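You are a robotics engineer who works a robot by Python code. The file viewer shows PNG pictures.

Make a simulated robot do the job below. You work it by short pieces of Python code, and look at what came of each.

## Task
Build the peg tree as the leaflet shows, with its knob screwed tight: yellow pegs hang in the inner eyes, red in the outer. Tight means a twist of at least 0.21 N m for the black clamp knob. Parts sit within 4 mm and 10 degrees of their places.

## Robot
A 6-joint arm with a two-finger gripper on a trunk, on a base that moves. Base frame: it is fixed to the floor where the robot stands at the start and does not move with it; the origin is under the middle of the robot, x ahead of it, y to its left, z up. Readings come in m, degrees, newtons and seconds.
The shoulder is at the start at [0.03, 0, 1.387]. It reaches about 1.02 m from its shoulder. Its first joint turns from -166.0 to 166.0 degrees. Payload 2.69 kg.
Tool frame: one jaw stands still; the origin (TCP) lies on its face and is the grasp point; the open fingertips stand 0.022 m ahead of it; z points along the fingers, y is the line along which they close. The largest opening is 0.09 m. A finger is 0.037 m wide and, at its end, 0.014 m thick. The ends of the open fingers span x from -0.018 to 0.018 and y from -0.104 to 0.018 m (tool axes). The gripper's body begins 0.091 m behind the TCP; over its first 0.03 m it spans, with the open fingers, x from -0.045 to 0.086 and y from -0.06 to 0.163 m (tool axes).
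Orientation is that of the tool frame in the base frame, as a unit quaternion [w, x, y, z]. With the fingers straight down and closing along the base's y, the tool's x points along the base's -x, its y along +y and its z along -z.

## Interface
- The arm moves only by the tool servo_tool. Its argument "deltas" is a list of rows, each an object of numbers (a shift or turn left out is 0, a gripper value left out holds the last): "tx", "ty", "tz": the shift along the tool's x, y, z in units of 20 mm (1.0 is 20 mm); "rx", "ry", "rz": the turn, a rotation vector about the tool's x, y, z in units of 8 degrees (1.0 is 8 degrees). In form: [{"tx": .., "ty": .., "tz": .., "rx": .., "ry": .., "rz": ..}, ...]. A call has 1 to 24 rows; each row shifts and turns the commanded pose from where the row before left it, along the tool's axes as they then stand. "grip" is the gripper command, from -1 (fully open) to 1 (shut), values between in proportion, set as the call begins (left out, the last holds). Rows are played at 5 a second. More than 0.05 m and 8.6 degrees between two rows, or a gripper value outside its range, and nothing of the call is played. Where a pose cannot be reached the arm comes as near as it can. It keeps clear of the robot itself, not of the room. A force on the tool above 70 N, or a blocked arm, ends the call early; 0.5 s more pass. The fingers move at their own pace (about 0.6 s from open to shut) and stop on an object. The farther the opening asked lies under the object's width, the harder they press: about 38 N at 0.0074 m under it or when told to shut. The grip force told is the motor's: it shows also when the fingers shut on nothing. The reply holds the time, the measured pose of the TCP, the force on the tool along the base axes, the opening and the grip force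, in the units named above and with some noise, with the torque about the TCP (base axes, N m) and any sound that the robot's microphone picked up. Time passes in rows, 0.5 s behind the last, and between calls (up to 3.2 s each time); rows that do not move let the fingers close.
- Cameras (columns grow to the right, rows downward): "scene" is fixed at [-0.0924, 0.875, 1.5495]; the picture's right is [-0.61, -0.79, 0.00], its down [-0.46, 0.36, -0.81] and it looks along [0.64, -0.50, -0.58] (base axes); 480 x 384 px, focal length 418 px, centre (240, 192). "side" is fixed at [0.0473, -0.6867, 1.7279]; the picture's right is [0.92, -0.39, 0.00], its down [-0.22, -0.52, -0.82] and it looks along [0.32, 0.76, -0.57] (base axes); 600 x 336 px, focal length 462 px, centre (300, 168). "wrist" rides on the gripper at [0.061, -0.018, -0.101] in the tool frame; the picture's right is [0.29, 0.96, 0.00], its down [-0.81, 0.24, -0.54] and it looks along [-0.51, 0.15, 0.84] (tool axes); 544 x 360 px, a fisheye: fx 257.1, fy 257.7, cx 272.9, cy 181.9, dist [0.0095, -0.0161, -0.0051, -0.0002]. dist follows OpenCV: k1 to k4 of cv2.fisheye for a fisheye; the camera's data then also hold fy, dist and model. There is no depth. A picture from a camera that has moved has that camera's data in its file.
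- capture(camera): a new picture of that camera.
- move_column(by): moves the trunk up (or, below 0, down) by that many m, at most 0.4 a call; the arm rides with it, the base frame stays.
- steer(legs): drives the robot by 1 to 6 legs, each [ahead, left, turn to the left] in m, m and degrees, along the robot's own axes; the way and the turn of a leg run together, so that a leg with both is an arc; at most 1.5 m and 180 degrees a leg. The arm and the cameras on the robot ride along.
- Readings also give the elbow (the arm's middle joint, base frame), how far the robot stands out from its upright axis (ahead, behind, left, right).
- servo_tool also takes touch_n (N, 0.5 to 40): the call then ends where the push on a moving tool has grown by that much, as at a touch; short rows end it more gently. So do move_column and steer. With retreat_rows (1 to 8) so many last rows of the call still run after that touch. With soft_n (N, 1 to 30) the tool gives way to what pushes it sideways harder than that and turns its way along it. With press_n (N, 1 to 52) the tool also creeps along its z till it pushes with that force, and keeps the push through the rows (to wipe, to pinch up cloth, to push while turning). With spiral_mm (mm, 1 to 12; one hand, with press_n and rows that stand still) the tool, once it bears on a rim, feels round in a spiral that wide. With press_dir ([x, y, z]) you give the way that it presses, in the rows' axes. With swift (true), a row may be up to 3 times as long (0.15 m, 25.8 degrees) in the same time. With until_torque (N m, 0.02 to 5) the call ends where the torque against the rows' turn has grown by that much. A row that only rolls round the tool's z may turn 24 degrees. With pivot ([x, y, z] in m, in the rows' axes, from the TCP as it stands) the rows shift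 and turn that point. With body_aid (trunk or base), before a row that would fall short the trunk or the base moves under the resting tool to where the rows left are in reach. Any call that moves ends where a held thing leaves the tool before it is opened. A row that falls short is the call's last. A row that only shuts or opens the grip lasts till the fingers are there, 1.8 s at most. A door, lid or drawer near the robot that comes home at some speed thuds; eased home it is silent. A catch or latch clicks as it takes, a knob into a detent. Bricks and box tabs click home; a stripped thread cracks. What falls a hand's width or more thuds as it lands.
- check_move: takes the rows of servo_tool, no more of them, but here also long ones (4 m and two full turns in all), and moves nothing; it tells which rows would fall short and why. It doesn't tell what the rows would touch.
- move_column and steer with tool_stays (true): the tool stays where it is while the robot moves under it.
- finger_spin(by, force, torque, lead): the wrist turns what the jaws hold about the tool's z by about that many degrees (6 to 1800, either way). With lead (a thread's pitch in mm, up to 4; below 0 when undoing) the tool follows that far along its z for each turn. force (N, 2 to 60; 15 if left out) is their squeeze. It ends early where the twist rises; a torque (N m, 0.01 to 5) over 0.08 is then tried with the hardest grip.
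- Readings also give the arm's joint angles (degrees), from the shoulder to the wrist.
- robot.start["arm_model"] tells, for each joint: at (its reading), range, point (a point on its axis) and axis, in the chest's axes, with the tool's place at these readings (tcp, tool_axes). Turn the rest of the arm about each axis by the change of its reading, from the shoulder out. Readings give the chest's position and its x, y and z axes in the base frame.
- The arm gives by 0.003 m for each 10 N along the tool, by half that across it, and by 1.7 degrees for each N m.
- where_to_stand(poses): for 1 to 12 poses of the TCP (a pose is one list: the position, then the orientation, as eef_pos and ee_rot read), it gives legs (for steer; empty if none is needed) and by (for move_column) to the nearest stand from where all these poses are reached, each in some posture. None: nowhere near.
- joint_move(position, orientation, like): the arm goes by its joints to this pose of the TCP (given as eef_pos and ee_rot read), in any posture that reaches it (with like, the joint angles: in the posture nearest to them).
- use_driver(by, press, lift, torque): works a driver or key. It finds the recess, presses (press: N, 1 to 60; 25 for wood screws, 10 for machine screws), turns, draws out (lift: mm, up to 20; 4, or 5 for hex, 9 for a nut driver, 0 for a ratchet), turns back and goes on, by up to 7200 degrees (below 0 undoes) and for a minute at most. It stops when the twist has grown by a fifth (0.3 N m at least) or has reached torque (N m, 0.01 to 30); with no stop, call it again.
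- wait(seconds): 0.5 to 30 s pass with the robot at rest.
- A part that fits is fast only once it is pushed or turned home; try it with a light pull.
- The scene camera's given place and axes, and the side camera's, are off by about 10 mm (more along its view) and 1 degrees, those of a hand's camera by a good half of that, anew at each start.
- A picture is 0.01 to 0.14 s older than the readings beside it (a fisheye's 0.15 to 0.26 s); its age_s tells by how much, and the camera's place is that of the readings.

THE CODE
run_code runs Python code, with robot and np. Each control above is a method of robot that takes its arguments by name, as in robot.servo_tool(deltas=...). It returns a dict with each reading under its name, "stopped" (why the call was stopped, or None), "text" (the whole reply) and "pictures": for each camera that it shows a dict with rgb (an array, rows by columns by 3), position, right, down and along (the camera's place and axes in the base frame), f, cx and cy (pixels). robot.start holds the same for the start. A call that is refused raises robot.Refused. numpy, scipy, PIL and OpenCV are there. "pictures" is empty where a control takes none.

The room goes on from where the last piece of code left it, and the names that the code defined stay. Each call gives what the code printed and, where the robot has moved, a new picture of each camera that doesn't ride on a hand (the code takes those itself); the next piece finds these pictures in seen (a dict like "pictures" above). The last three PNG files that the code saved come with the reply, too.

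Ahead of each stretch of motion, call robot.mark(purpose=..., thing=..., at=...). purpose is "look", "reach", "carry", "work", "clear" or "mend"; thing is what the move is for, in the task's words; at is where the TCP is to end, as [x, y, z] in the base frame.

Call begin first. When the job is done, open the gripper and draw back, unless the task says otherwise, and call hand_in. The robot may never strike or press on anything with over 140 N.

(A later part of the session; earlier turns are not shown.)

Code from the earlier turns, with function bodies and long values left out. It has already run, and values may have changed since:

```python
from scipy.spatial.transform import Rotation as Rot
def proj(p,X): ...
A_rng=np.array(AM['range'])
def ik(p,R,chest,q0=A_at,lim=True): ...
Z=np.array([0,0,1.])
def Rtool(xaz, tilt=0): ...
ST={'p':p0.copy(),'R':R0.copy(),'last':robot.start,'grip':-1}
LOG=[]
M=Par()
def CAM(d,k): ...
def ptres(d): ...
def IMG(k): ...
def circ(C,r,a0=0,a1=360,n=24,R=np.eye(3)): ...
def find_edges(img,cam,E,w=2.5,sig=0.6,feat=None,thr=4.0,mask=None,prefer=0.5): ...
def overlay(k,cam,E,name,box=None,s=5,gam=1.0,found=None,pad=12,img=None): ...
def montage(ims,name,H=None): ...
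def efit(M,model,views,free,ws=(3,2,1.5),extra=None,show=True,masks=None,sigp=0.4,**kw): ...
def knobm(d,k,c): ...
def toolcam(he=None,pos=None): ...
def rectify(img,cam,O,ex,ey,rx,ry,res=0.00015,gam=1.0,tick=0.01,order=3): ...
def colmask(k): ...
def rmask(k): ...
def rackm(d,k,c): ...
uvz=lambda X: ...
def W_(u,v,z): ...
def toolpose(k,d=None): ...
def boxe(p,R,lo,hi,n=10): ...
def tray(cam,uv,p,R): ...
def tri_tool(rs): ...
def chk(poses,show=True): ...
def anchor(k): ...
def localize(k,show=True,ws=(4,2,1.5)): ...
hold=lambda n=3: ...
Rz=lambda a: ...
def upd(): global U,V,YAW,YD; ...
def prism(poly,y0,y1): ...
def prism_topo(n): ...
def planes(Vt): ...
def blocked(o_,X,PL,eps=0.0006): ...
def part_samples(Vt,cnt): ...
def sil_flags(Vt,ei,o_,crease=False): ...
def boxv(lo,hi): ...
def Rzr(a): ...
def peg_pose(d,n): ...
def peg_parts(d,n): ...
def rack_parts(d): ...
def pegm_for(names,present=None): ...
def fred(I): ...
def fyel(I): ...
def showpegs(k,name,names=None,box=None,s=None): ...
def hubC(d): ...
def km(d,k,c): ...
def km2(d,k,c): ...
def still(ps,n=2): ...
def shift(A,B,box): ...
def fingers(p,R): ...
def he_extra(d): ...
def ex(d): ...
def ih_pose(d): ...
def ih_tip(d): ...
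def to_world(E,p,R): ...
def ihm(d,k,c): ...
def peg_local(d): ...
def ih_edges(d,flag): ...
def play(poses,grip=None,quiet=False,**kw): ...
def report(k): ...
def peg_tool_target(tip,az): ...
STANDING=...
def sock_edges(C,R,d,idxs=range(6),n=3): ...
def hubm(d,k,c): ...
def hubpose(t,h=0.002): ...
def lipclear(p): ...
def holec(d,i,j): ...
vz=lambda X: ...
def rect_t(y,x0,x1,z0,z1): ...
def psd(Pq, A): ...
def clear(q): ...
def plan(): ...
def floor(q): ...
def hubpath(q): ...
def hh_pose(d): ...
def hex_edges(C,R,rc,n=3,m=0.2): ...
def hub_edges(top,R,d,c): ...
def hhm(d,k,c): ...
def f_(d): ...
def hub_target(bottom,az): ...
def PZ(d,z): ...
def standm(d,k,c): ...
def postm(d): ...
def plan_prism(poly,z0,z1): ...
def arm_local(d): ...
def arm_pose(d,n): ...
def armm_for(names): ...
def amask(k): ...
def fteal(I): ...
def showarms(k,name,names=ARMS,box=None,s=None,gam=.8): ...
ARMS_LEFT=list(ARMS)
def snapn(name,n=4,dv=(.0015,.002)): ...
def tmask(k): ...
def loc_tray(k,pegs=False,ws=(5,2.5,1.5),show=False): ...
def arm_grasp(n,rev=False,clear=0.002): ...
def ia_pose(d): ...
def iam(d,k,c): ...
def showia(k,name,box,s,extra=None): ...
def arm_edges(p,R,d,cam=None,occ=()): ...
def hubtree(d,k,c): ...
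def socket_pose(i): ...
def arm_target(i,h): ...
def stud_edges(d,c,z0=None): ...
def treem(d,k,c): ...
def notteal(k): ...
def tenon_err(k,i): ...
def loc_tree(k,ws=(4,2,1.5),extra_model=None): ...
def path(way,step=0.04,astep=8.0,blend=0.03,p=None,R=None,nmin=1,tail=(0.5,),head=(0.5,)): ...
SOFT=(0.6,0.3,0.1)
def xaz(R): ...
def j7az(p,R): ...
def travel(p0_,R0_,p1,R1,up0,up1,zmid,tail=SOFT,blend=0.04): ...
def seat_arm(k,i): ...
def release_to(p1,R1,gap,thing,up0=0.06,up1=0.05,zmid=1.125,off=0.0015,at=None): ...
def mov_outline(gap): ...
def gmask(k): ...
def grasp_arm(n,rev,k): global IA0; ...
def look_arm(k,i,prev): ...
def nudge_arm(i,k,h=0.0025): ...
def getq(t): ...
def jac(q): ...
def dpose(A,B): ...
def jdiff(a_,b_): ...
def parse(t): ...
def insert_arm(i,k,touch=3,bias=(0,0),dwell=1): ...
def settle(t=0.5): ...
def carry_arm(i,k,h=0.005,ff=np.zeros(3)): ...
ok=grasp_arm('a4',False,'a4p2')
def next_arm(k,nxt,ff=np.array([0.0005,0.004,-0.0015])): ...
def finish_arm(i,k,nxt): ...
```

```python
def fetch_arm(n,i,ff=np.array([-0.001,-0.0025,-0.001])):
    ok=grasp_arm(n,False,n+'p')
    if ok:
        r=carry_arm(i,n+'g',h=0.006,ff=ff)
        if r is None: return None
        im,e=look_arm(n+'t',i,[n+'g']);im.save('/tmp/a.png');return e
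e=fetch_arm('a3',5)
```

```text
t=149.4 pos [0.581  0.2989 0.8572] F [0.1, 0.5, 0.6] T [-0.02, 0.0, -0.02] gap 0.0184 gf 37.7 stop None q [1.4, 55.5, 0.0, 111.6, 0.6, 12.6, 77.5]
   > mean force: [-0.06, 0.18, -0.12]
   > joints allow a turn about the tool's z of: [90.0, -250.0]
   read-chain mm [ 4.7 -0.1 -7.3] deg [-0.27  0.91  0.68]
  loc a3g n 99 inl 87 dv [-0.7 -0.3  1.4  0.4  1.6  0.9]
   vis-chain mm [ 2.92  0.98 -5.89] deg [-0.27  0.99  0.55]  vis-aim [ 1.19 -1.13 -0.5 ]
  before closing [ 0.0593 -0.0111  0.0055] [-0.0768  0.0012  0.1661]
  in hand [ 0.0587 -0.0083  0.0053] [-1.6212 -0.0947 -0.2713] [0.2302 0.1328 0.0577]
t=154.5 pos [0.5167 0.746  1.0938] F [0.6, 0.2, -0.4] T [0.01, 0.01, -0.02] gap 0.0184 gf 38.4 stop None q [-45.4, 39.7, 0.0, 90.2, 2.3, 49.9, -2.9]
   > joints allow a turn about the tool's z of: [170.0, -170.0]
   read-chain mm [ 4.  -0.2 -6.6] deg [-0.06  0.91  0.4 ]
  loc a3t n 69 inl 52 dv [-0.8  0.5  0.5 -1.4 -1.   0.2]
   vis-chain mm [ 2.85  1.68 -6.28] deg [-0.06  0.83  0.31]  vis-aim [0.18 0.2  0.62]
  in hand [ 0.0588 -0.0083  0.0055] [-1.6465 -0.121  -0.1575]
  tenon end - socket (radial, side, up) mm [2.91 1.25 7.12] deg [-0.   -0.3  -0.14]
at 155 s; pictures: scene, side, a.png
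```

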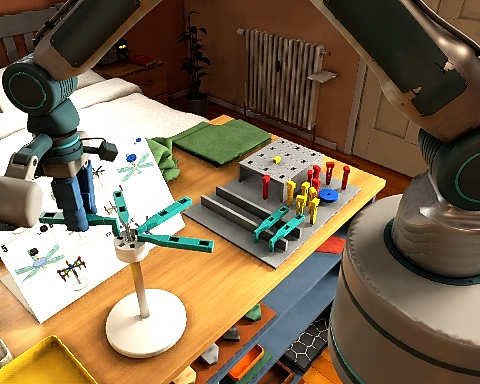

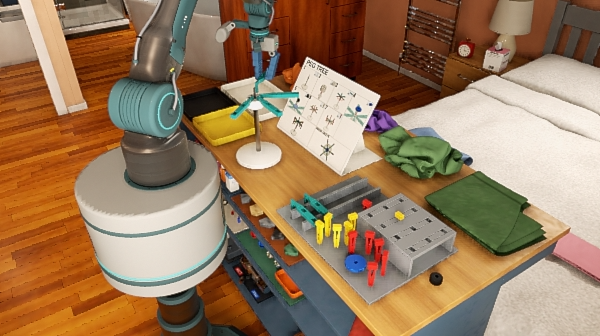

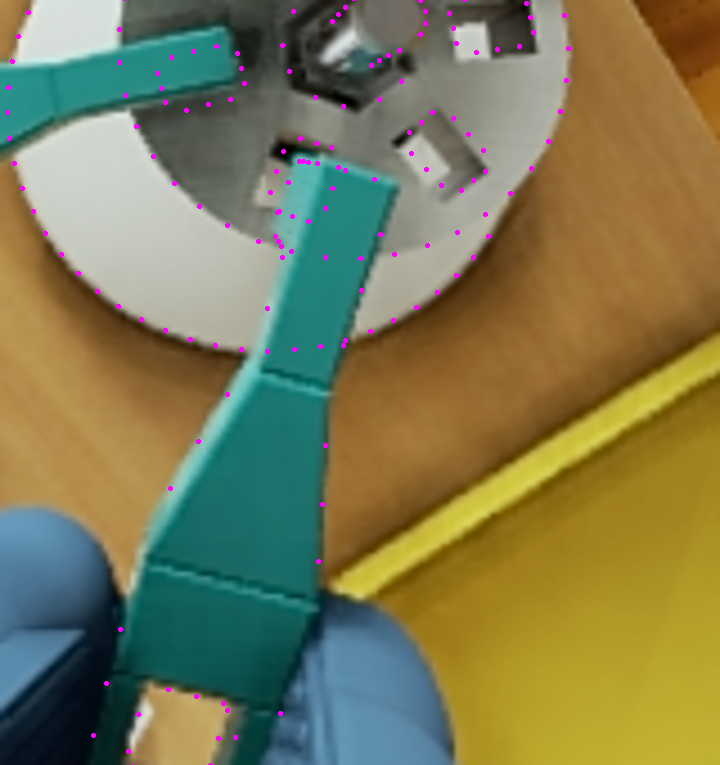

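```python
print(M.v['pyaw'],np.shape(M.v['pyaw']))
def loc_tree(k,ws=(4,2,1.5),yaw=True):
    if yaw: M.add('pyaw',M.v['pyaw'],0.05)
    for w in ws:
        c=CAM(M.v,k);E=treem(M.v,k,c);q,nn,ok=find_edges(IMG(k),c,E,w,mask=notteal(k),thr=4);ok&=E[:,6]>0;q,nn=q[ok],nn[ok]
        wt=np.where(E[ok,2]<0.9,0.5,1.0)
        def fun(d):
            c=CAM(d,k);return np.sum((proj(c,treem(dict(d),k,c)[ok,:3])-q)*nn,1)/0.4*wt
        M.fit(fun,['dv_'+k]+['pyaw']*yaw,loss='cauchy',show=False)
    r_=fun(M.v)*0.4/wt;print('  loc',k,'n',len(r_),'inl',int((np.abs(r_)<0.6).sum()),'dv',np.round(M.v['dv_'+k]*1000,1),'yaw',np.round(np.degrees(M.v['pyaw']),2),'+-',np.round(np.degrees(M.sd['pyaw']),2));report(k)
y0=M.v['pyaw']
for k in ['a6t','a6u','a5t2','a5v','a5w','a5x','a4t','a4tu','a3t']:
    loc_tree(k,ws=(4,3,2,1.5))
c=CAM(M.v,'a3t');E=treem(M.v,'a3t',c);showia('a3t','/tmp/a.png',(235,0,355,85),9,E[E[:,6]>0,:6]);tenon_err('a3t',5)
```

```text
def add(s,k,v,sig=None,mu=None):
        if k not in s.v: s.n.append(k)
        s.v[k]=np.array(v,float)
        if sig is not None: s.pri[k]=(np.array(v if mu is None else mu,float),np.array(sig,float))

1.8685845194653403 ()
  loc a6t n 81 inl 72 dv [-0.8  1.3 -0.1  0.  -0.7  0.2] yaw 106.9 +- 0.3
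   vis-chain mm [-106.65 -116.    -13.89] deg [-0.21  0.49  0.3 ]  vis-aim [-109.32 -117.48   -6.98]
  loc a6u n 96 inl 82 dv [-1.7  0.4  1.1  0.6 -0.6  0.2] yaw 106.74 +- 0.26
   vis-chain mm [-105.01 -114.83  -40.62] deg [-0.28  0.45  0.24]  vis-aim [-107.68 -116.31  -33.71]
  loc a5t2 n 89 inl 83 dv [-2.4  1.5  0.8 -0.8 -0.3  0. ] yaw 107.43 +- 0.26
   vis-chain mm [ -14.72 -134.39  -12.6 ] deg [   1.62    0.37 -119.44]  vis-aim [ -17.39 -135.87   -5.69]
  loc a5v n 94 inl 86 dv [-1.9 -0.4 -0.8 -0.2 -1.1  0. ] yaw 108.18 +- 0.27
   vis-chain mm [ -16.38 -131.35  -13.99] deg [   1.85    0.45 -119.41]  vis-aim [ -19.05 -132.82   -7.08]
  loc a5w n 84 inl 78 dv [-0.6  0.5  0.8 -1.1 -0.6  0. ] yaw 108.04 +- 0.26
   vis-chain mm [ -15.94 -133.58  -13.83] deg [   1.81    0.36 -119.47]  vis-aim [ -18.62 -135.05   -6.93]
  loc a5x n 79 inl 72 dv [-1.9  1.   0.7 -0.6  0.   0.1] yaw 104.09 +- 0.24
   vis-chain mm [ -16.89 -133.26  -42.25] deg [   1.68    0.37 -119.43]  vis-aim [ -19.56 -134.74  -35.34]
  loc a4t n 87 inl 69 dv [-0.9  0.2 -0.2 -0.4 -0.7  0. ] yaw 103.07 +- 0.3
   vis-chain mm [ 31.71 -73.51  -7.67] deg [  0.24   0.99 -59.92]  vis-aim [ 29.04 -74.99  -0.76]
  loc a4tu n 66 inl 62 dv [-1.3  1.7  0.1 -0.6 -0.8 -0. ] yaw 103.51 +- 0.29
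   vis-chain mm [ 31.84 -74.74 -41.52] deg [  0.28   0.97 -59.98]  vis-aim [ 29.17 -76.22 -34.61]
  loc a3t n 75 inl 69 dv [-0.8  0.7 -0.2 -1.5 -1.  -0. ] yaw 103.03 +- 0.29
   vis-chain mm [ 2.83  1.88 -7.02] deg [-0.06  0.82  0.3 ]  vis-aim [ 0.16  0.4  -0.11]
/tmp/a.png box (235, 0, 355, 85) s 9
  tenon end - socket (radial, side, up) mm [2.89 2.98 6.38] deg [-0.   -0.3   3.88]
at 155 s; pictures: a.png
```

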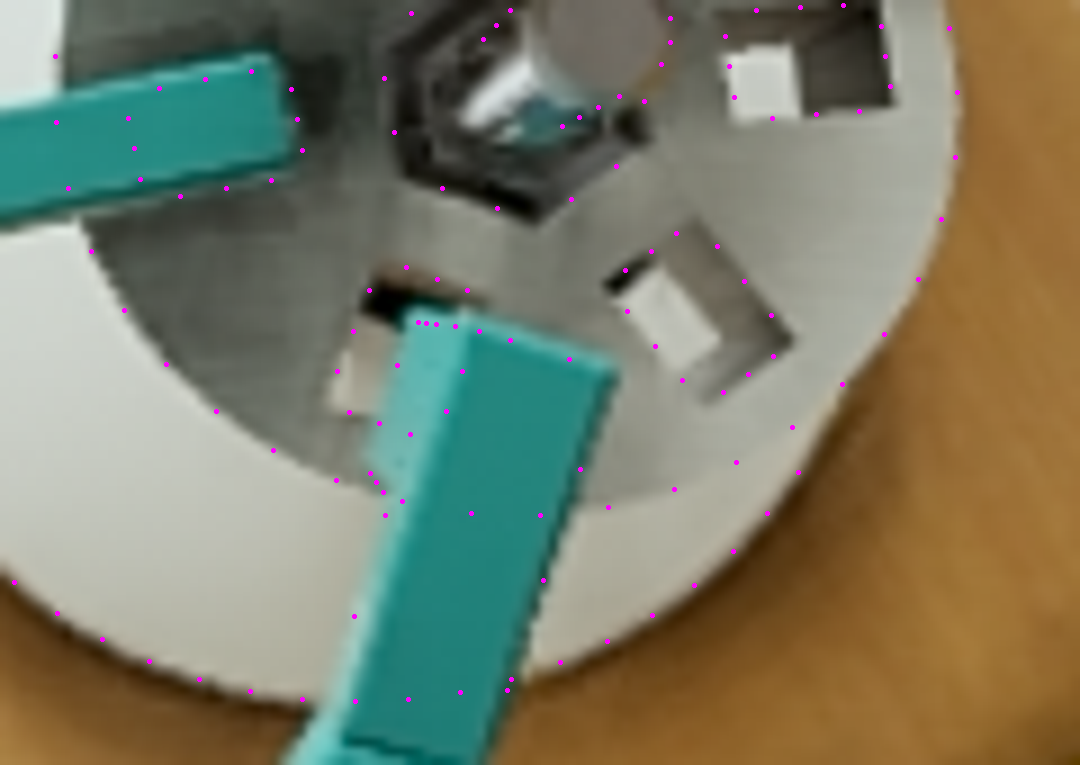

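```python
def nudge_arm(i,k,h=0.002):
    e,a=tenon_err(k,i);anchor(k);p1,R1=arm_target(i,h)
    if np.abs(a).max()<0.6:
        s,Rs=socket_pose(i);R1=ST['R'].copy();p1=ST['p']-Rs@[e[0],e[1],e[2]-h]
    r=play(still(path([(p1,R1)],step=0.003,astep=1.5,nmin=2),3),quiet=True);return r
r=nudge_arm(5,'a3t',0.0025)
im,(e,a)=look_arm('a3t2',5,['a3g']);im.save('/tmp/c.png')
if np.abs(e[:2]).max()<0.0015 and e[2]>0: finish_arm(5,'a3t2','a2')
```

```text
tenon end - socket (radial, side, up) mm [2.89 2.98 6.38] deg [-0.   -0.3   3.88]
  loc a3t2 n 79 inl 63 dv [-1.1  1.9  0.9 -0.5 -0.7 -0. ] yaw 104.07 +- 0.34
   vis-chain mm [ 2.35  1.87 -6.1 ] deg [-0.18  0.61  0.29]  vis-aim [-0.45 -0.02  0.96]
  in hand [ 0.0589 -0.0083  0.0055] [-1.7103 -0.0886 -0.1667]
  tenon end - socket (radial, side, up) mm [-0.35 -0.26  3.48] deg [-0.29 -0.04 -1.05]
  tenon end - socket (radial, side, up) mm [-0.35 -0.26  3.48] deg [-0.29 -0.04 -1.05]
t=160.5 pos [0.5197 0.7402 1.0572] F [-0.5, 1.8, 0.3] T [0.07, -0.01, -0.05] gap 0.0184 gf 38.3 stop stopped in row 17: the force on the tool changed by as much as was asked; the commanded pose now lies on the row's line, as far along as the tool got q [-44.8, 42.4, 0.0, 91.4, 2.3, 45.9, 0.2]
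   > joints allow a turn about the tool's z of: [170.0, -170.0]
   > stopped in row 17: the force on the tool changed by as much as was asked; the commanded pose now lies on the row's line, as far along as the tool got
   read-chain mm [ 2.4  0.9 -6.5] deg [-0.2   0.86  0.43]
  loc a3t2u n 65 inl 53 dv [-0.8  0.6  1.2 -0.5  0.7  0. ] yaw 102.75 +- 0.31
   vis-chain mm [ 1.85  2.15 -5.31] deg [-0.31  0.85  0.43]  vis-aim [-0.16  0.37  0.8 ]
  in hand [ 0.0594 -0.0084  0.0051] [-0.7453 -0.1481 -0.1119]
  tenon end - socket (radial, side, up) mm [ -0.43   0.23 -27.92] deg [ 0.87 -0.13  0.31]
t=166.7 pos [0.531  0.2859 0.8967] F [-0.6, -0.5, 0.4] T [0.02, 0.0, 0.01] gap 0.0267 gf 0.0 stop None q [3.0, 48.0, 0.0, 122.2, -0.7, 9.7, 76.8]
   > joints allow a turn about the tool's z of: [90.0, -250.0]
   read-chain mm [ 5.  -0.6 -1.8] deg [-0.4   0.92  0.61]
  loc a2p n 263 inl 221 dv [-0.8  1.7 -1.3  1.1  2.9  1.9]
   vis-chain mm [ 4.01  1.93 -1.13] deg [-0.48  1.07  0.67]  vis-aim [1.18 0.61 1.83]
/tmp/b.png box (60, 0, 480, 300) s 2.4
at 167 s; pictures: scene, side, c.png, a.png, b.png
```

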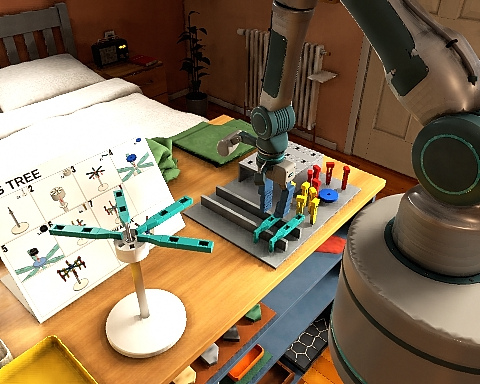

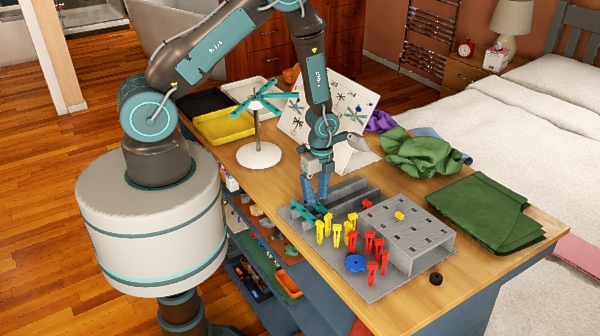

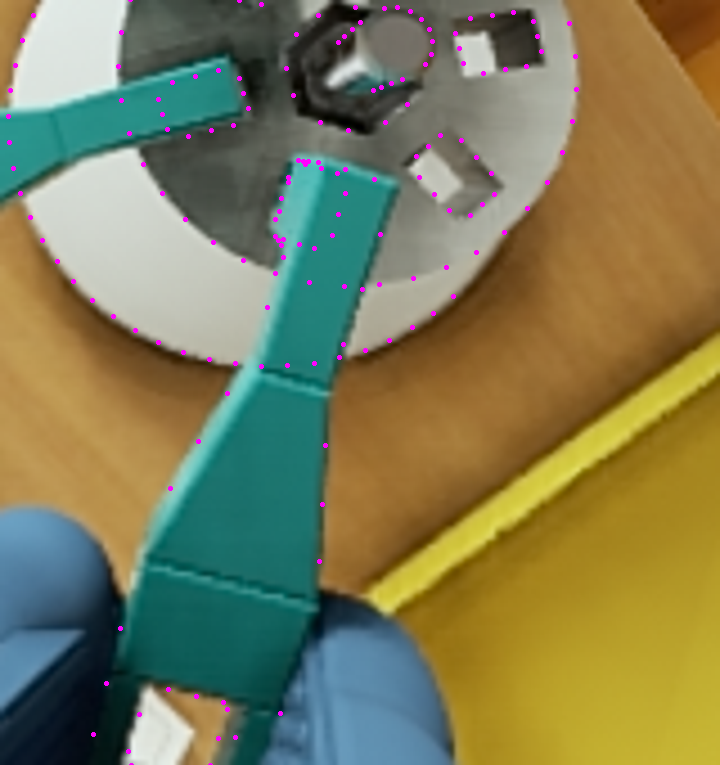

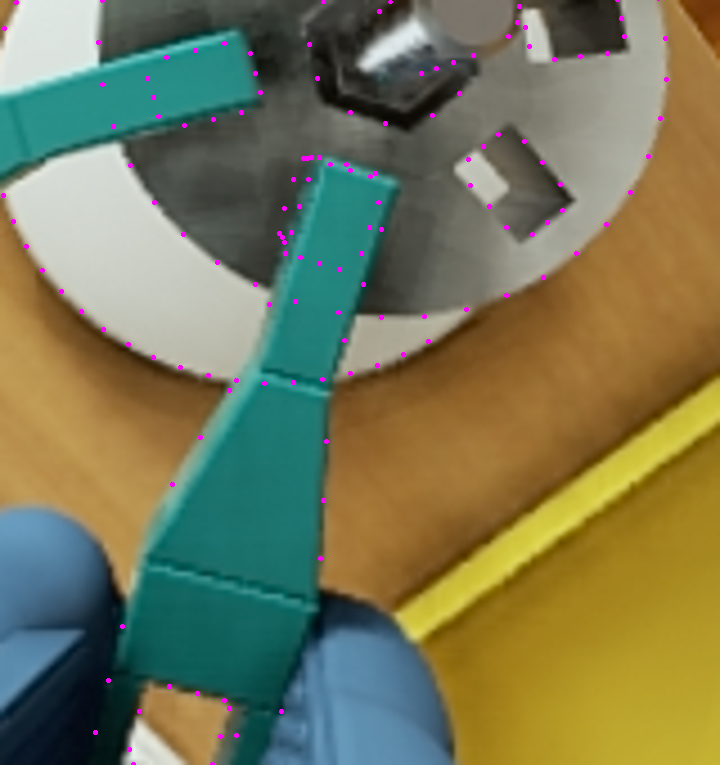

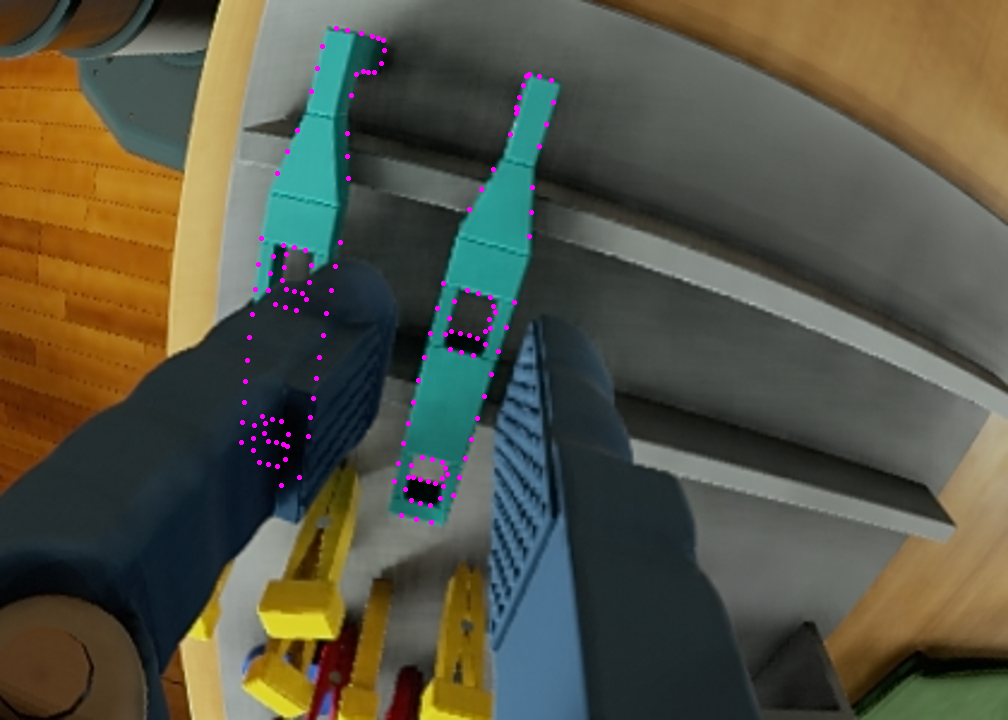

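```python
ch=np.array(ST['last']['chest position']);q0=np.array(ST['last']['joint angles'],float);print(ch,A_rng)
def qat(p,R,dz=0,dx=0):
    q,e=ik(p,R,ch+[dx,0,dz],q0);return np.round(q[[0,1,3,4,5,6]],0),round(e,1)
for dz in (0,-0.08,-0.16):
    print('dz',dz)
    for n in ('a2','a1'):
        pg,Rg=arm_grasp(n);print(n,qat(pg,Rg,dz),qat(pg+0.06*Z,Rg,dz))
    for n in STANDING:
        p,R=peg_pose(M.v,n);print(n,np.round(p,3),qat(p,Rtool(180),dz))
    print('washer',qat(np.array([0.525,0.051,0.84]),Rtool(180),dz))
    for i in range(6):
        s,Rs=socket_pose(i);print('eye',i,qat(s+0.115*Rs[:,0]+0.03*Z,Rtool(220),dz),qat(s+0.115*Rs[:,0]+0.13*Z,Rtool(220),dz))
```

```text
[0.0709 0.3069 1.2566] [[-164.  164.]
 [ -84.  118.]
 [   0.    0.]
 [   2.  147.]
 [-164.  164.]
 [-115.  115.]
 [-172.  172.]]
dz 0
a2 (array([  2.,  54., 120.,   0.,   7.,  77.]), np.float64(0.0)) (array([  2.,  45., 123.,   0.,  12.,  77.]), np.float64(0.0))
a1 (array([  4.,  53., 128.,  -6.,  -0.,  82.]), np.float64(0.0)) (array([  4.,  43., 131.,   0.,   6.,  75.]), np.float64(0.0))
r1 [ 0.527 -0.02   0.888] (array([ 37.,  56., 101.,  -0.,  23., -37.]), np.float64(0.0))
r2 [ 0.575 -0.002  0.888] (array([ 33.,  58.,  95.,  -0.,  27., -33.]), np.float64(0.0))
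r3 [0.586 0.045 0.888] (array([ 28.,  57.,  98.,  -0.,  25., -28.]), np.float64(0.0))
r4 [0.579 0.08  0.888] (array([ 25.,  55., 103.,  -0.,  22., -25.]), np.float64(0.0))
r5 [0.537 0.101 0.888] (array([ 25.,  52., 112.,  -0.,  16., -25.]), np.float64(0.0))
y4 [0.543 0.137 0.888] (array([ 21.,  52., 113.,  -0.,  15., -21.]), np.float64(0.0))
y3 [0.511 0.142 0.888] (array([ 22.,  50., 119.,  -0.,  11., -22.]), np.float64(0.0))
y1 [0.474 0.172 0.888] (array([ 20.,  49., 127.,  -0.,   5., -20.]), np.float64(0.0))
y2 [0.509 0.19  0.888] (array([ 16.,  50., 122.,  -0.,   8., -16.]), np.float64(0.0))
y5 [0.573 0.164 0.888] (array([ 17.,  53., 110.,  -0.,  18., -17.]), np.float64(0.0))
r6 [0.639 0.199 0.888] (array([ 11.,  56.,  99.,   0.,  25., -11.]), np.float64(0.0))
washer (array([ 31.,  59., 107.,  -0.,  14., -31.]), np.float64(0.0))
eye 0 (array([-56.,  43.,  89.,   0.,  48.,  16.]), np.float64(0.0)) (array([-56.,  35.,  85.,   0.,  59.,  16.]), np.float64(0.0))
eye 1 (array([-60.,  29., 116.,   0.,  35.,  19.]), np.float64(0.0)) (array([-60.,  20., 112.,   0.,  49.,  20.]), np.float64(0.0))
eye 2 (array([-46.,  21., 131.,   0.,  28.,   6.]), np.float64(0.0)) (array([-46.,   9., 127.,   0.,  44.,   6.]), np.float64(0.0))
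eye 3 (array([-31.,  28., 118.,   0.,  34.,  -9.]), np.float64(0.0)) (array([-31.,  18., 114.,   0.,  48.,  -9.]), np.float64(0.0))
eye 4 (array([-34.,  42.,  91.,   0.,  47.,  -6.]), np.float64(0.0)) (array([-34.,  34.,  87.,   0.,  59.,  -6.]), np.float64(0.0))
eye 5 (array([-45.,  49.,  76.,   0.,  55.,   5.]), np.float64(0.0)) (array([-45.,  43.,  72.,   0.,  65.,   5.]), np.float64(0.0))
dz -0.08
a2 (array([  2.,  43., 123.,   0.,  14.,  77.]), np.float64(0.0)) (array([  2.,  34., 125.,   0.,  21.,  77.]), np.float64(0.0))
a1 (array([  4.,  40., 132.,   0.,   8.,  75.]), np.float64(0.0)) (array([  4.,  31., 133.,   0.,  16.,  75.]), np.float64(0.0))
r1 [ 0.527 -0.02   0.888] (array([ 37.,  46., 104.,  -0.,  30., -37.]), np.float64(0.0))
r2 [ 0.575 -0.002  0.888] (array([ 33.,  49.,  98.,  -0.,  34., -33.]), np.float64(0.0))
r3 [0.586 0.045 0.888] (array([ 28.,  47., 101.,  -0.,  32., -28.]), np.float64(0.0))
r4 [0.579 0.08  0.888] (array([ 25.,  46., 106.,  -0.,  29., -25.]), np.float64(0.0))
r5 [0.537 0.101 0.888] (array([ 25.,  42., 115.,  -0.,  24., -25.]), np.float64(0.0))
y4 [0.543 0.137 0.888] (array([ 21.,  41., 116.,  -0.,  23., -21.]), np.float64(0.0))
y3 [0.511 0.142 0.888] (array([ 22.,  39., 122.,  -0.,  19., -22.]), np.float64(0.0))
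y1 [0.474 0.172 0.888] (array([ 20.,  37., 130.,  -0.,  14., -20.]), np.float64(0.0))
y2 [0.509 0.19  0.888] (array([ 16.,  38., 125.,  -0.,  17., -16.]), np.float64(0.0))
y5 [0.573 0.164 0.888] (array([ 17.,  43., 112.,  -0.,  25., -17.]), np.float64(0.0))
r6 [0.639 0.199 0.888] (array([ 11.,  47., 102.,   0.,  31., -11.]), np.float64(0.0))
washer (array([ 31.,  49., 111.,  -0.,  20., -31.]), np.float64(0.0))
eye 0 (array([-56.,  37.,  86.,   0.,  57.,  16.]), np.float64(0.0)) (array([-56.,  31.,  79.,   0.,  70.,  16.]), np.float64(0.0))
eye 1 (array([-60.,  21., 113.,   0.,  46.,  20.]), np.float64(0.0)) (array([-60.,  14., 106.,   0.,  60.,  20.]), np.float64(0.0))
eye 2 (array([-46.,  11., 128.,   0.,  41.,   6.]), np.float64(0.0)) (array([-46.,   3., 121.,   0.,  57.,   6.]), np.float64(0.0))
eye 3 (array([-31.,  20., 115.,   0.,  45.,  -9.]), np.float64(0.0)) (array([-31.,  12., 108.,   0.,  59.,  -9.]), np.float64(0.0))
eye 4 (array([-34.,  36.,  88.,   0.,  56.,  -6.]), np.float64(0.0)) (array([-34.,  30.,  81.,   0.,  69.,  -6.]), np.float64(0.0))
eye 5 (array([-45.,  44.,  73.,   0.,  63.,   5.]), np.float64(0.0)) (array([-45.,  40.,  65.,   0.,  75.,   5.]), np.float64(0.0))
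dz -0.16
a2 (array([  2.,  32., 125.,   0.,  24.,  77.]), np.float64(0.0)) (array([  2.,  24., 124.,   0.,  32.,  77.]), np.float64(0.0))
a1 (array([  4.,  28., 133.,   0.,  19.,  75.]), np.float64(0.0)) (array([  4.,  19., 132.,   0.,  28.,  75.]), np.float64(0.0))
r1 [ 0.527 -0.02   0.888] (array([ 37.,  38., 104.,  -0.,  38., -37.]), np.float64(0.0))
r2 [ 0.575 -0.002  0.888] (array([ 33.,  40.,  98.,  -0.,  41., -33.]), np.float64(0.0))
r3 [0.586 0.045 0.888] (array([ 28.,  39., 101.,  -0.,  40., -28.]), np.float64(0.0))
r4 [0.579 0.08  0.888] (array([ 25.,  37., 106.,  -0.,  38., -25.]), np.float64(0.0))
r5 [0.537 0.101 0.888] (array([ 25.,  32., 115.,  -0.,  33., -25.]), np.float64(0.0))
y4 [0.543 0.137 0.888] (array([ 21.,  32., 116.,  -0.,  32., -21.]), np.float64(0.0))
y3 [0.511 0.142 0.888] (array([ 22.,  29., 122.,  -0.,  29., -22.]), np.float64(0.0))
y1 [0.474 0.172 0.888] (array([ 20.,  25., 130.,  -0.,  25., -20.]), np.float64(0.0))
y2 [0.509 0.19  0.888] (array([ 16.,  27., 125.,  -0.,  28., -16.]), np.float64(0.0))
y5 [0.573 0.164 0.888] (array([ 17.,  33., 113.,  -0.,  34., -17.]), np.float64(0.0))
r6 [0.639 0.199 0.888] (array([ 11.,  39., 102.,   0.,  40., -11.]), np.float64(0.0))
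washer (array([ 31.,  39., 113.,  -0.,  29., -31.]), np.float64(0.0))
eye 0 (array([-56.,  32.,  81.,   0.,  67.,  16.]), np.float64(0.0)) (array([-56.,  29.,  70.,   0.,  81.,  16.]), np.float64(0.0))
eye 1 (array([-60.,  15., 108.,   0.,  57.,  20.]), np.float64(0.0)) (array([-60.,  10.,  98.,   0.,  72.,  20.]), np.float64(0.0))
eye 2 (array([-46.,   4., 122.,   0.,  54.,   6.]), np.float64(0.0)) (array([-46.,  -2., 112.,   0.,  69.,   6.]), np.float64(0.0))
eye 3 (array([-31.,  14., 110.,   0.,  57.,  -9.]), np.float64(0.0)) (array([-31.,   9., 100.,   0.,  71.,  -9.]), np.float64(0.0))
eye 4 (array([-34.,  31.,  83.,   0.,  66.,  -6.]), np.float64(0.0)) (array([-34.,  28.,  72.,   0.,  80.,  -6.]), np.float64(0.0))
eye 5 (array([-45.,  40.,  67.,   0.,  73.,   5.]), np.float64(0.0)) (array([-45.,  39.,  54.,   0.,  87.,   5.]), np.float64(0.0))
at 167 s; pictures: none, as the robot has not moved
```

```python
def boxpts(lo,hi,res=0.004):
    ax=[np.linspace(lo[i],hi[i],max(2,int(np.ceil((hi[i]-lo[i])/res))+1)) for i in range(3)]
    G=np.stack(np.meshgrid(*ax,indexing='ij'),-1).reshape(-1,3)
    return G[np.any(np.isclose(G,lo)|np.isclose(G,hi),1)]
def polypts(poly,x0,x1,res=0.003):
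    out=[]
    for i in range(len(poly)):
        a,b=poly[i],poly[(i+1)%len(poly)];n=max(2,int(np.linalg.norm(b-a)/res)+1);out.append(np.linspace(a,b,n))
    Pp=np.vstack(out);return np.vstack([np.c_[np.full(len(Pp),x),Pp] for x in np.linspace(x0,x1,int((x1-x0)/res)+2)])
print(np.round(mov_outline(0.018)*1000,1));print(np.round(mov_outline(0.055)*1000,1))
def grip_pts(gap,body=True):
    fx=np.array([(0.001,-0.09),(0.001,0.022),(0.011,0.022),(0.016,0.008),(0.016,-0.032),(0.0225,-0.033),(0.0225,-0.09)])
    P_=[polypts(fx,-0.0175,0.0175),polypts(mov_outline(gap),-0.0175,0.0185)]
    if body: P_.append(boxpts((-0.045,-0.06,-0.125),(0.086,0.163,-0.091),0.015))
    return np.vstack(P_)
ON_TREE={}   # (socket, eye) -> peg name
SEATED=[2,3,4,5]
def tree_arm_pose(i,d=None):
    d=M.v if d is None else d
    s,Rs=socket_pose(i);return s+0.012*Z,Rs
ring=lambda r,n=12:[(r*np.cos(a),r*np.sin(a)) for a in np.arange(n)*2*np.pi/n]
TOPH=[0.006,0.04]
def obstacles(skip=()):
    d=M.v;O={}
    for i in SEATED:
        p,R=tree_arm_pose(i);O['tarm%d'%i]=[planes(v@R.T+p) for v in arm_local(d)[:2]]
    top=PZ(d,d['hubz']);O['hub']=[planes(plan_prism(ring(0.031),-0.031,0)+top),planes(plan_prism(ring(0.012),-0.24,0)+top)];O['stud']=[planes(plan_prism(ring(TOPH[0]),0,TOPH[1])+top)]
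    for (i,j),n in ON_TREE.items():
        p,R=tree_arm_pose(i);p=p+d['eye'][j]*R[:,0]+0.013*Z;O['t'+n]=[planes(v@R.T+p) for v in peg_local(d)]
    for n in STANDING: O[n]=[planes(v) for v in peg_parts(d,n)]
    for n in ARMS_LEFT:
        p,R=arm_pose(d,n);O[n]=[planes(v@R.T+p) for v in arm_local(d)]
    O['rack']=[planes(v) for v in rack_parts(d)]
    a,b=np.array([0.687,0.447]),np.array([0.607,0.859]);t=(b-a)/np.linalg.norm(b-a);n_=np.array([t[1],-t[0]])
    Vl=prism([(0,0.80),(0.2,0.80),(0.11,1.11),(0.07,1.11)],-0.005,np.linalg.norm(b-a)+0.005);O['leaflet']=[planes(np.c_[a+Vl[:,:1]*n_+Vl[:,1:2]*t,Vl[:,2]])]
    return {k:v for k,v in O.items() if k not in skip}
def sdist(X,PLs): return np.min([(X@N[:,:3].T-N[:,3]).max(1) for N in PLs],0)
def dense(poses,p0=None,R0=None,n=3):
    ps=[(ST['p'] if p0 is None else p0,ST['R'] if R0 is None else R0)]+list(poses);out=[]
    for (a,Ra),(b,Rb) in zip(ps[:-1],ps[1:]):
        rv=Rot.from_matrix(Ra.T@Rb).as_rotvec()
        for t in np.arange(1,n+1)/n: out.append((a+t*(b-a),Ra@Rot.from_rotvec(t*rv).as_matrix()))
    return out
def clearance(poses,pts,skip=(),lim=0.03,n=2,p0=None,R0=None,show=True):
    O=obstacles(skip);res={}
    for j,(p,R) in enumerate(dense(poses,p0,R0,n)):
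        X=pts@R.T+p
        for k,PLs in O.items():
            if sdist(p[None],PLs)[0]>0.3: continue
            dd=sdist(X,PLs).min()
            if dd<res.get(k,(1,))[0]: res[k]=(dd,j//n)
    if show: print('  clear:',', '.join('%s %.1f@%d'%(k,v[0]*1000,v[1]) for k,v in sorted(res.items(),key=lambda x:x[1][0]) if v[0]<lim))
    return res
def travel(p0_,R0_,p1,R1,up0,up1,zmid,tail=SOFT,blend=0.04,f=(0.3,0.65),w=(0.85,0.8)):
    """rise by up0, cross at height zmid while turning, come down by up1"""
    a0,a1=j7az(p0_,R0_),j7az(p1,R1);A=p0_+up0*Z;B=p1+up1*Z
    hi=zmid if zmid is not None else max(A[2],B[2])
    if A[2]<B[2]: f1,f2=f;m1=A+(B-A)*f1;m2=A+(B-A)*f2;m1[2]=A[2]+(hi-A[2])*w[0];m2[2]=hi
    else: f1,f2=1-f[1],1-f[0];m1=A+(B-A)*f1;m2=A+(B-A)*f2;m1[2]=hi;m2[2]=B[2]+(hi-B[2])*w[1]
    t1,t2=(f1+0.08,f2+0.05) if A[2]<B[2] else (f1-0.05,f2-0.08)
    return path([(A,R0_),(m1,Rtool(a0+t1*(a1-a0))),(m2,Rtool(a0+t2*(a1-a0))),(B,R1),(p1,R1)],step=0.042,astep=8.3,blend=blend,p=p0_,R=R0_,tail=tail)
ARMP=np.vstack([boxpts((-0.005,-0.0095,-0.012),(0.131,0.0095,0),0.005),boxpts((-0.005,-0.0036,-0.04),(0.005,0.0036,-0.012),0.005)])
def held_arm_pts(): p,R=ia_pose(M.v);return ARMP@R.T+p
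pg,Rg=arm_grasp('a2');p1,R1=arm_target(0,0.006)
ps=travel(pg,Rg,p1,R1,0.065,0.055,1.145);print(len(ps),j7az(pg,Rg),j7az(p1,R1))
clearance(ps,np.vstack([grip_pts(0.018),held_arm_pts()]),skip=['a2'],p0=pg,R0=Rg,lim=0.05);
```

```text
[[-61.5 -80.3]
 [-43.9   3.9]
 [-34.9  24. ]
 [-28.3  26.5]
 [-22.5  15.1]
 [-23.3  -8.7]
 [-28.  -36.2]
 [-37.7 -82.2]]
[[-62.6 -87. ]
 [-76.6  -2.2]
 [-75.4  19.8]
 [-70.1  24.5]
 [-60.6  16. ]
 [-52.8  -6.4]
 [-47.2 -33.8]
 [-39.7 -80.2]]
28 100.94052580172854 282.8619681513404
  clear: hub 6.0@27, tarm5 7.2@26, stud 8.2@24, a1 9.4@0, y2 16.7@0, tarm4 18.7@25, tarm2 18.7@25, tarm3 28.8@25, y5 45.9@0
at 167 s; pictures: none, as the robot has not moved
```

```python
e=fetch_arm('a2',0,ff=np.array([-0.0005,-0.001,0]))
```

```text
t=169.9 pos [0.5294 0.2896 0.8588] F [0.6, 1.4, 2.1] T [0.03, 0.05, -0.01] gap 0.0178 gf 27.0 stop None q [2.7, 53.5, 0.0, 120.3, 1.5, 6.0, 75.3]
   > mean force: [0.26, -0.05, 1.06]
   > joints allow a turn about the tool's z of: [100.0, -250.0]
   read-chain mm [ 3.8 -0.5 -1.4] deg [-0.39  0.99  0.6 ]
  loc a2g n 126 inl 110 dv [0.3 0.7 0.  1.  2.1 0.8]
   vis-chain mm [ 2.87  1.59 -1.63] deg [-0.38  1.22  0.64]  vis-aim [-0.39 -0.01 -0.49]
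  before closing [ 0.0579 -0.0096  0.0057] [ 0.1319 -0.1277  0.0258]
  in hand [ 0.0579 -0.0091  0.0062] [-1.7995 -0.2299  0.498 ] [0.2253 0.126  0.056 ]
t=177.3 pos [0.4423 0.7572 1.0914] F [-0.1, -0.3, 0.0] T [0.0, -0.01, 0.0] gap 0.0178 gf 27.1 stop None q [-52.0, 36.1, 0.0, 97.6, 0.9, 47.6, -50.7]
   > joints allow a turn about the tool's z of: [220.0, -120.0]
   read-chain mm [ 2.6  2.5 -4.7] deg [-0.5   0.98  0.73]
  loc a2t n 68 inl 58 dv [-0.4  1.   0.3 -0.9 -1.1 -0. ] yaw 102.8 +- 0.4
   vis-chain mm [ 1.77  4.02 -4.53] deg [-0.54  0.94  0.68]  vis-aim [-0.87  1.83 -1.63]
  in hand [ 0.058  -0.009   0.0064] [-1.9252 -0.361   0.4478]
  tenon end - socket (radial, side, up) mm [ 2.66 -0.46  4.41] deg [-0.37  0.09 -0.06]
at 178 s; pictures: scene, side, a.png
```

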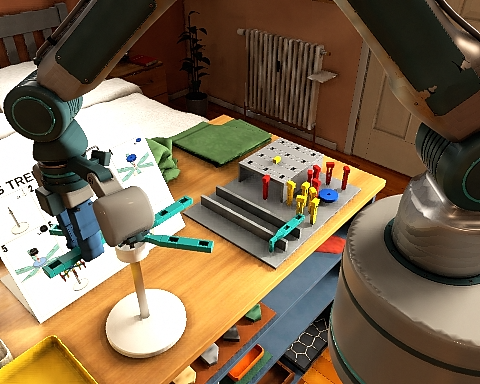

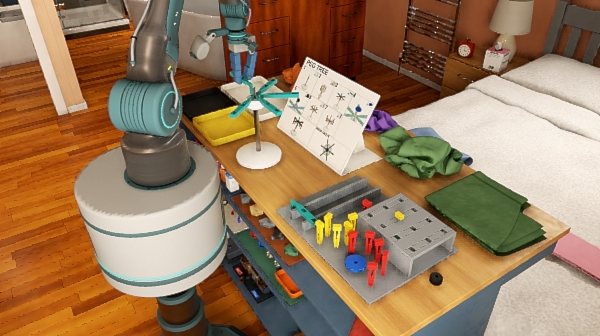

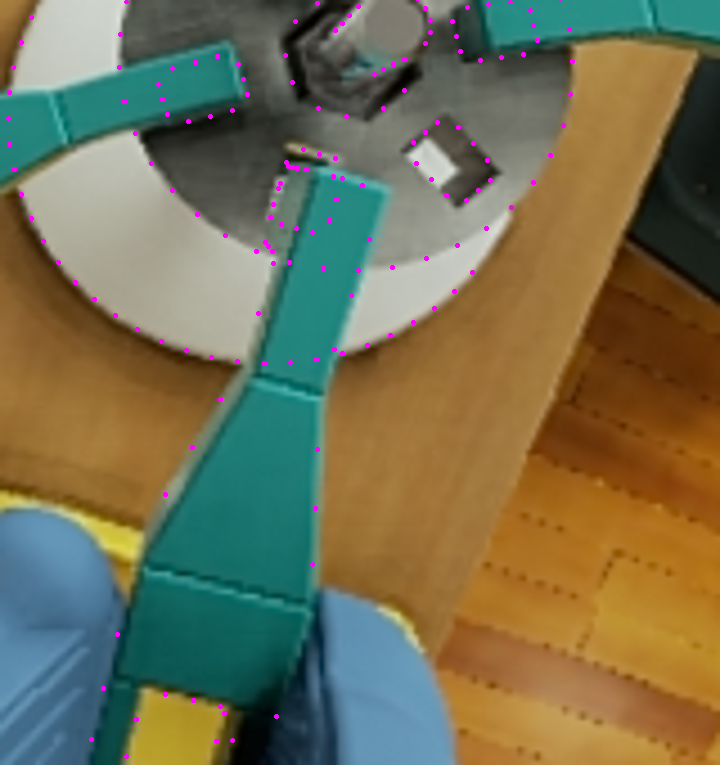

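```python
r=insert_arm(0,'a2t',dwell=2)
im,(e,a)=look_arm('a2u',0,[]);im.save('/tmp/a.png')
```

```text
tenon end - socket (radial, side, up) mm [ 2.66 -0.46  4.41] deg [-0.37  0.09 -0.06]
t=180.1 pos [0.4414 0.7538 1.0852] F [-0.4, 0.2, 1.2] T [-0.02, -0.01, -0.02] gap 0.0178 gf 27.1 stop stopped in row 9: the force on the tool changed by as much as was asked; the commanded pose now lies on the row's line, as far along as the tool got q [-51.7, 36.3, 0.0, 98.4, 1.0, 46.7, -50.9]
   > joints allow a turn about the tool's z of: [220.0, -120.0]
   > stopped in row 9: the force on the tool changed by as much as was asked; the commanded pose now lies on the row's line, as far along as the tool got
   read-chain mm [ 2.6  2.3 -4.8] deg [-0.5   0.98  0.73]
  loc a2u n 71 inl 59 dv [-0.6 -0.4 -1.1 -1.3 -0.2 -0. ] yaw 102.44 +- 0.34
   vis-chain mm [ 2.54  3.74 -3.74] deg [-0.45  0.86  0.66]  vis-aim [ 0.83 -0.21  0.74]
  in hand [ 0.0586 -0.009   0.0053] [-1.358  -0.1878  0.4034]
  tenon end - socket (radial, side, up) mm [-1.45  0.94  0.02] deg [0.11 0.18 0.23]
at 180 s; pictures: scene, side, a.png
```

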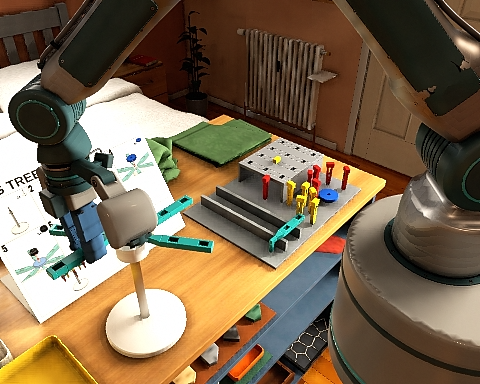

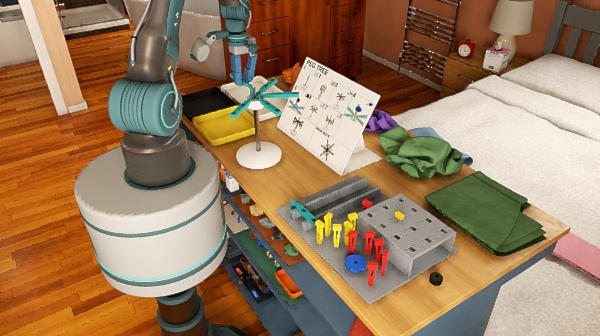

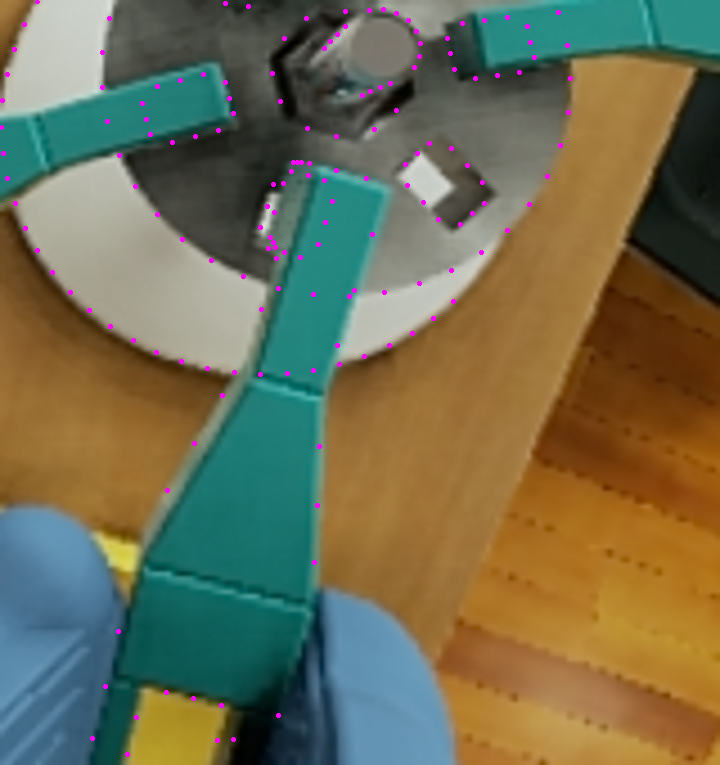

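```python
M.add('ia',[0.0579,-0.0091,0.0062,-0.0314,-0.004,0.0087],[.0004,.0004,.0003,.005,.004,.01])
im,(e,a)=look_arm('a2v',0,['a2g','a2t'])
anchor('a2v');s,Rs=socket_pose(0)
p1=ST['p']-Rs@[e[0],e[1],0]+0.001*Z
r=play(still([(ST['p']+0.001*Z+0.3*(p1-ST['p']),ST['R'].copy()),(p1,ST['R'].copy())],3))
im,(e,a)=look_arm('a2w',0,['a2g','a2t']);im.save('/tmp/a.png')
```

```text
loc a2v n 74 inl 62 dv [-0.6 -0.4 -1.1 -1.3 -0.2 -0. ] yaw 102.46 +- 0.34
   vis-chain mm [ 2.53  3.74 -3.74] deg [-0.45  0.86  0.66]  vis-aim [ 0.82 -0.21  0.75]
  in hand [ 0.0581 -0.009   0.0064] [-1.8145 -0.4236  0.4147]
  tenon end - socket (radial, side, up) mm [-0.73  0.68 -1.05] deg [-0.35 -0.05  0.22]
t=181.2 pos [0.4438 0.7537 1.0854] F [0.1, -1.2, -0.3] T [0.01, -0.02, 0.0] gap 0.0178 gf 27.3 stop None q [-51.7, 36.3, 0.0, 98.1, 0.9, 46.9, -51.0]
   > mean force: [0.05, -0.3, -0.21]
   > joints allow a turn about the tool's z of: [220.0, -120.0]
   read-chain mm [ 4.5  1.3 -5.6] deg [-0.5   0.98  0.73]
  loc a2w n 72 inl 55 dv [-0.8  1.4 -0.2 -1.2 -0.5 -0. ] yaw 102.57 +- 0.38
   vis-chain mm [ 3.52  3.67 -3.95] deg [-0.46  0.9   0.55]  vis-aim [ 0.98 -0.09 -0.2 ]
  in hand [ 0.0582 -0.009   0.0062] [-1.8066 -0.4022  0.3965]
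  tenon end - socket (radial, side, up) mm [-0.52 -0.83  0.  ] deg [-0.3  -0.02 -0.02]
at 181 s; pictures: scene, side, a.png
```

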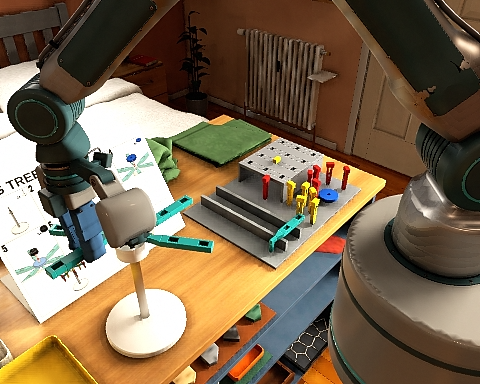

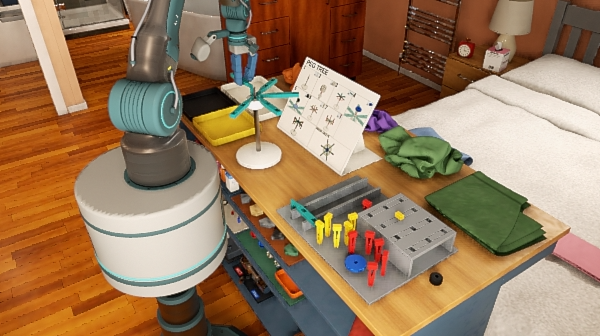

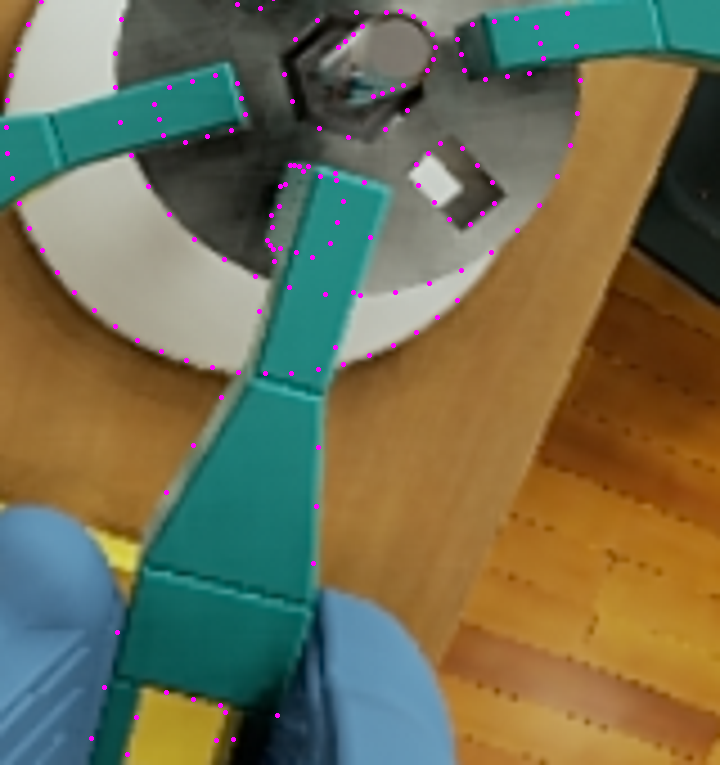

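```python
r=insert_arm(0,'a2w',touch=5,bias=(-0.0001,-0.0002),dwell=1)
im,(e,a)=look_arm('a2x',0,[]);im.save('/tmp/a.png')
```

```text
tenon end - socket (radial, side, up) mm [-0.52 -0.83  0.  ] deg [-0.3  -0.02 -0.02]
t=185.2 pos [0.4427 0.7552 1.0582] F [-0.5, 0.7, 1.0] T [-0.07, -0.02, -0.06] gap 0.0178 gf 26.6 stop stopped in row 16: the force on the tool changed by as much as was asked; the commanded pose now lies on the row's line, as far along as the tool got q [-51.8, 39.1, 0.0, 98.3, 0.7, 44.1, -50.6]
   > joints allow a turn about the tool's z of: [220.0, -120.0]
   > stopped in row 16: the force on the tool changed by as much as was asked; the commanded pose now lies on the row's line, as far along as the tool got
   read-chain mm [ 4.1  1.1 -5.6] deg [-0.5   0.98  0.73]
  loc a2x n 58 inl 56 dv [-1.   1.6 -0.7 -1.4 -0.9 -0. ] yaw 101.79 +- 0.36
   vis-chain mm [ 3.88  2.76 -6.05] deg [-0.71  0.81  0.73]  vis-aim [ 0.8  -0.68 -2.09]
  in hand [ 0.0582 -0.0087  0.0063] [-1.5766 -0.3031  0.2387]
  tenon end - socket (radial, side, up) mm [ -0.04  -0.   -28.99] deg [-0.09  0.5   0.54]
at 185 s; pictures: scene, side, a.png
```

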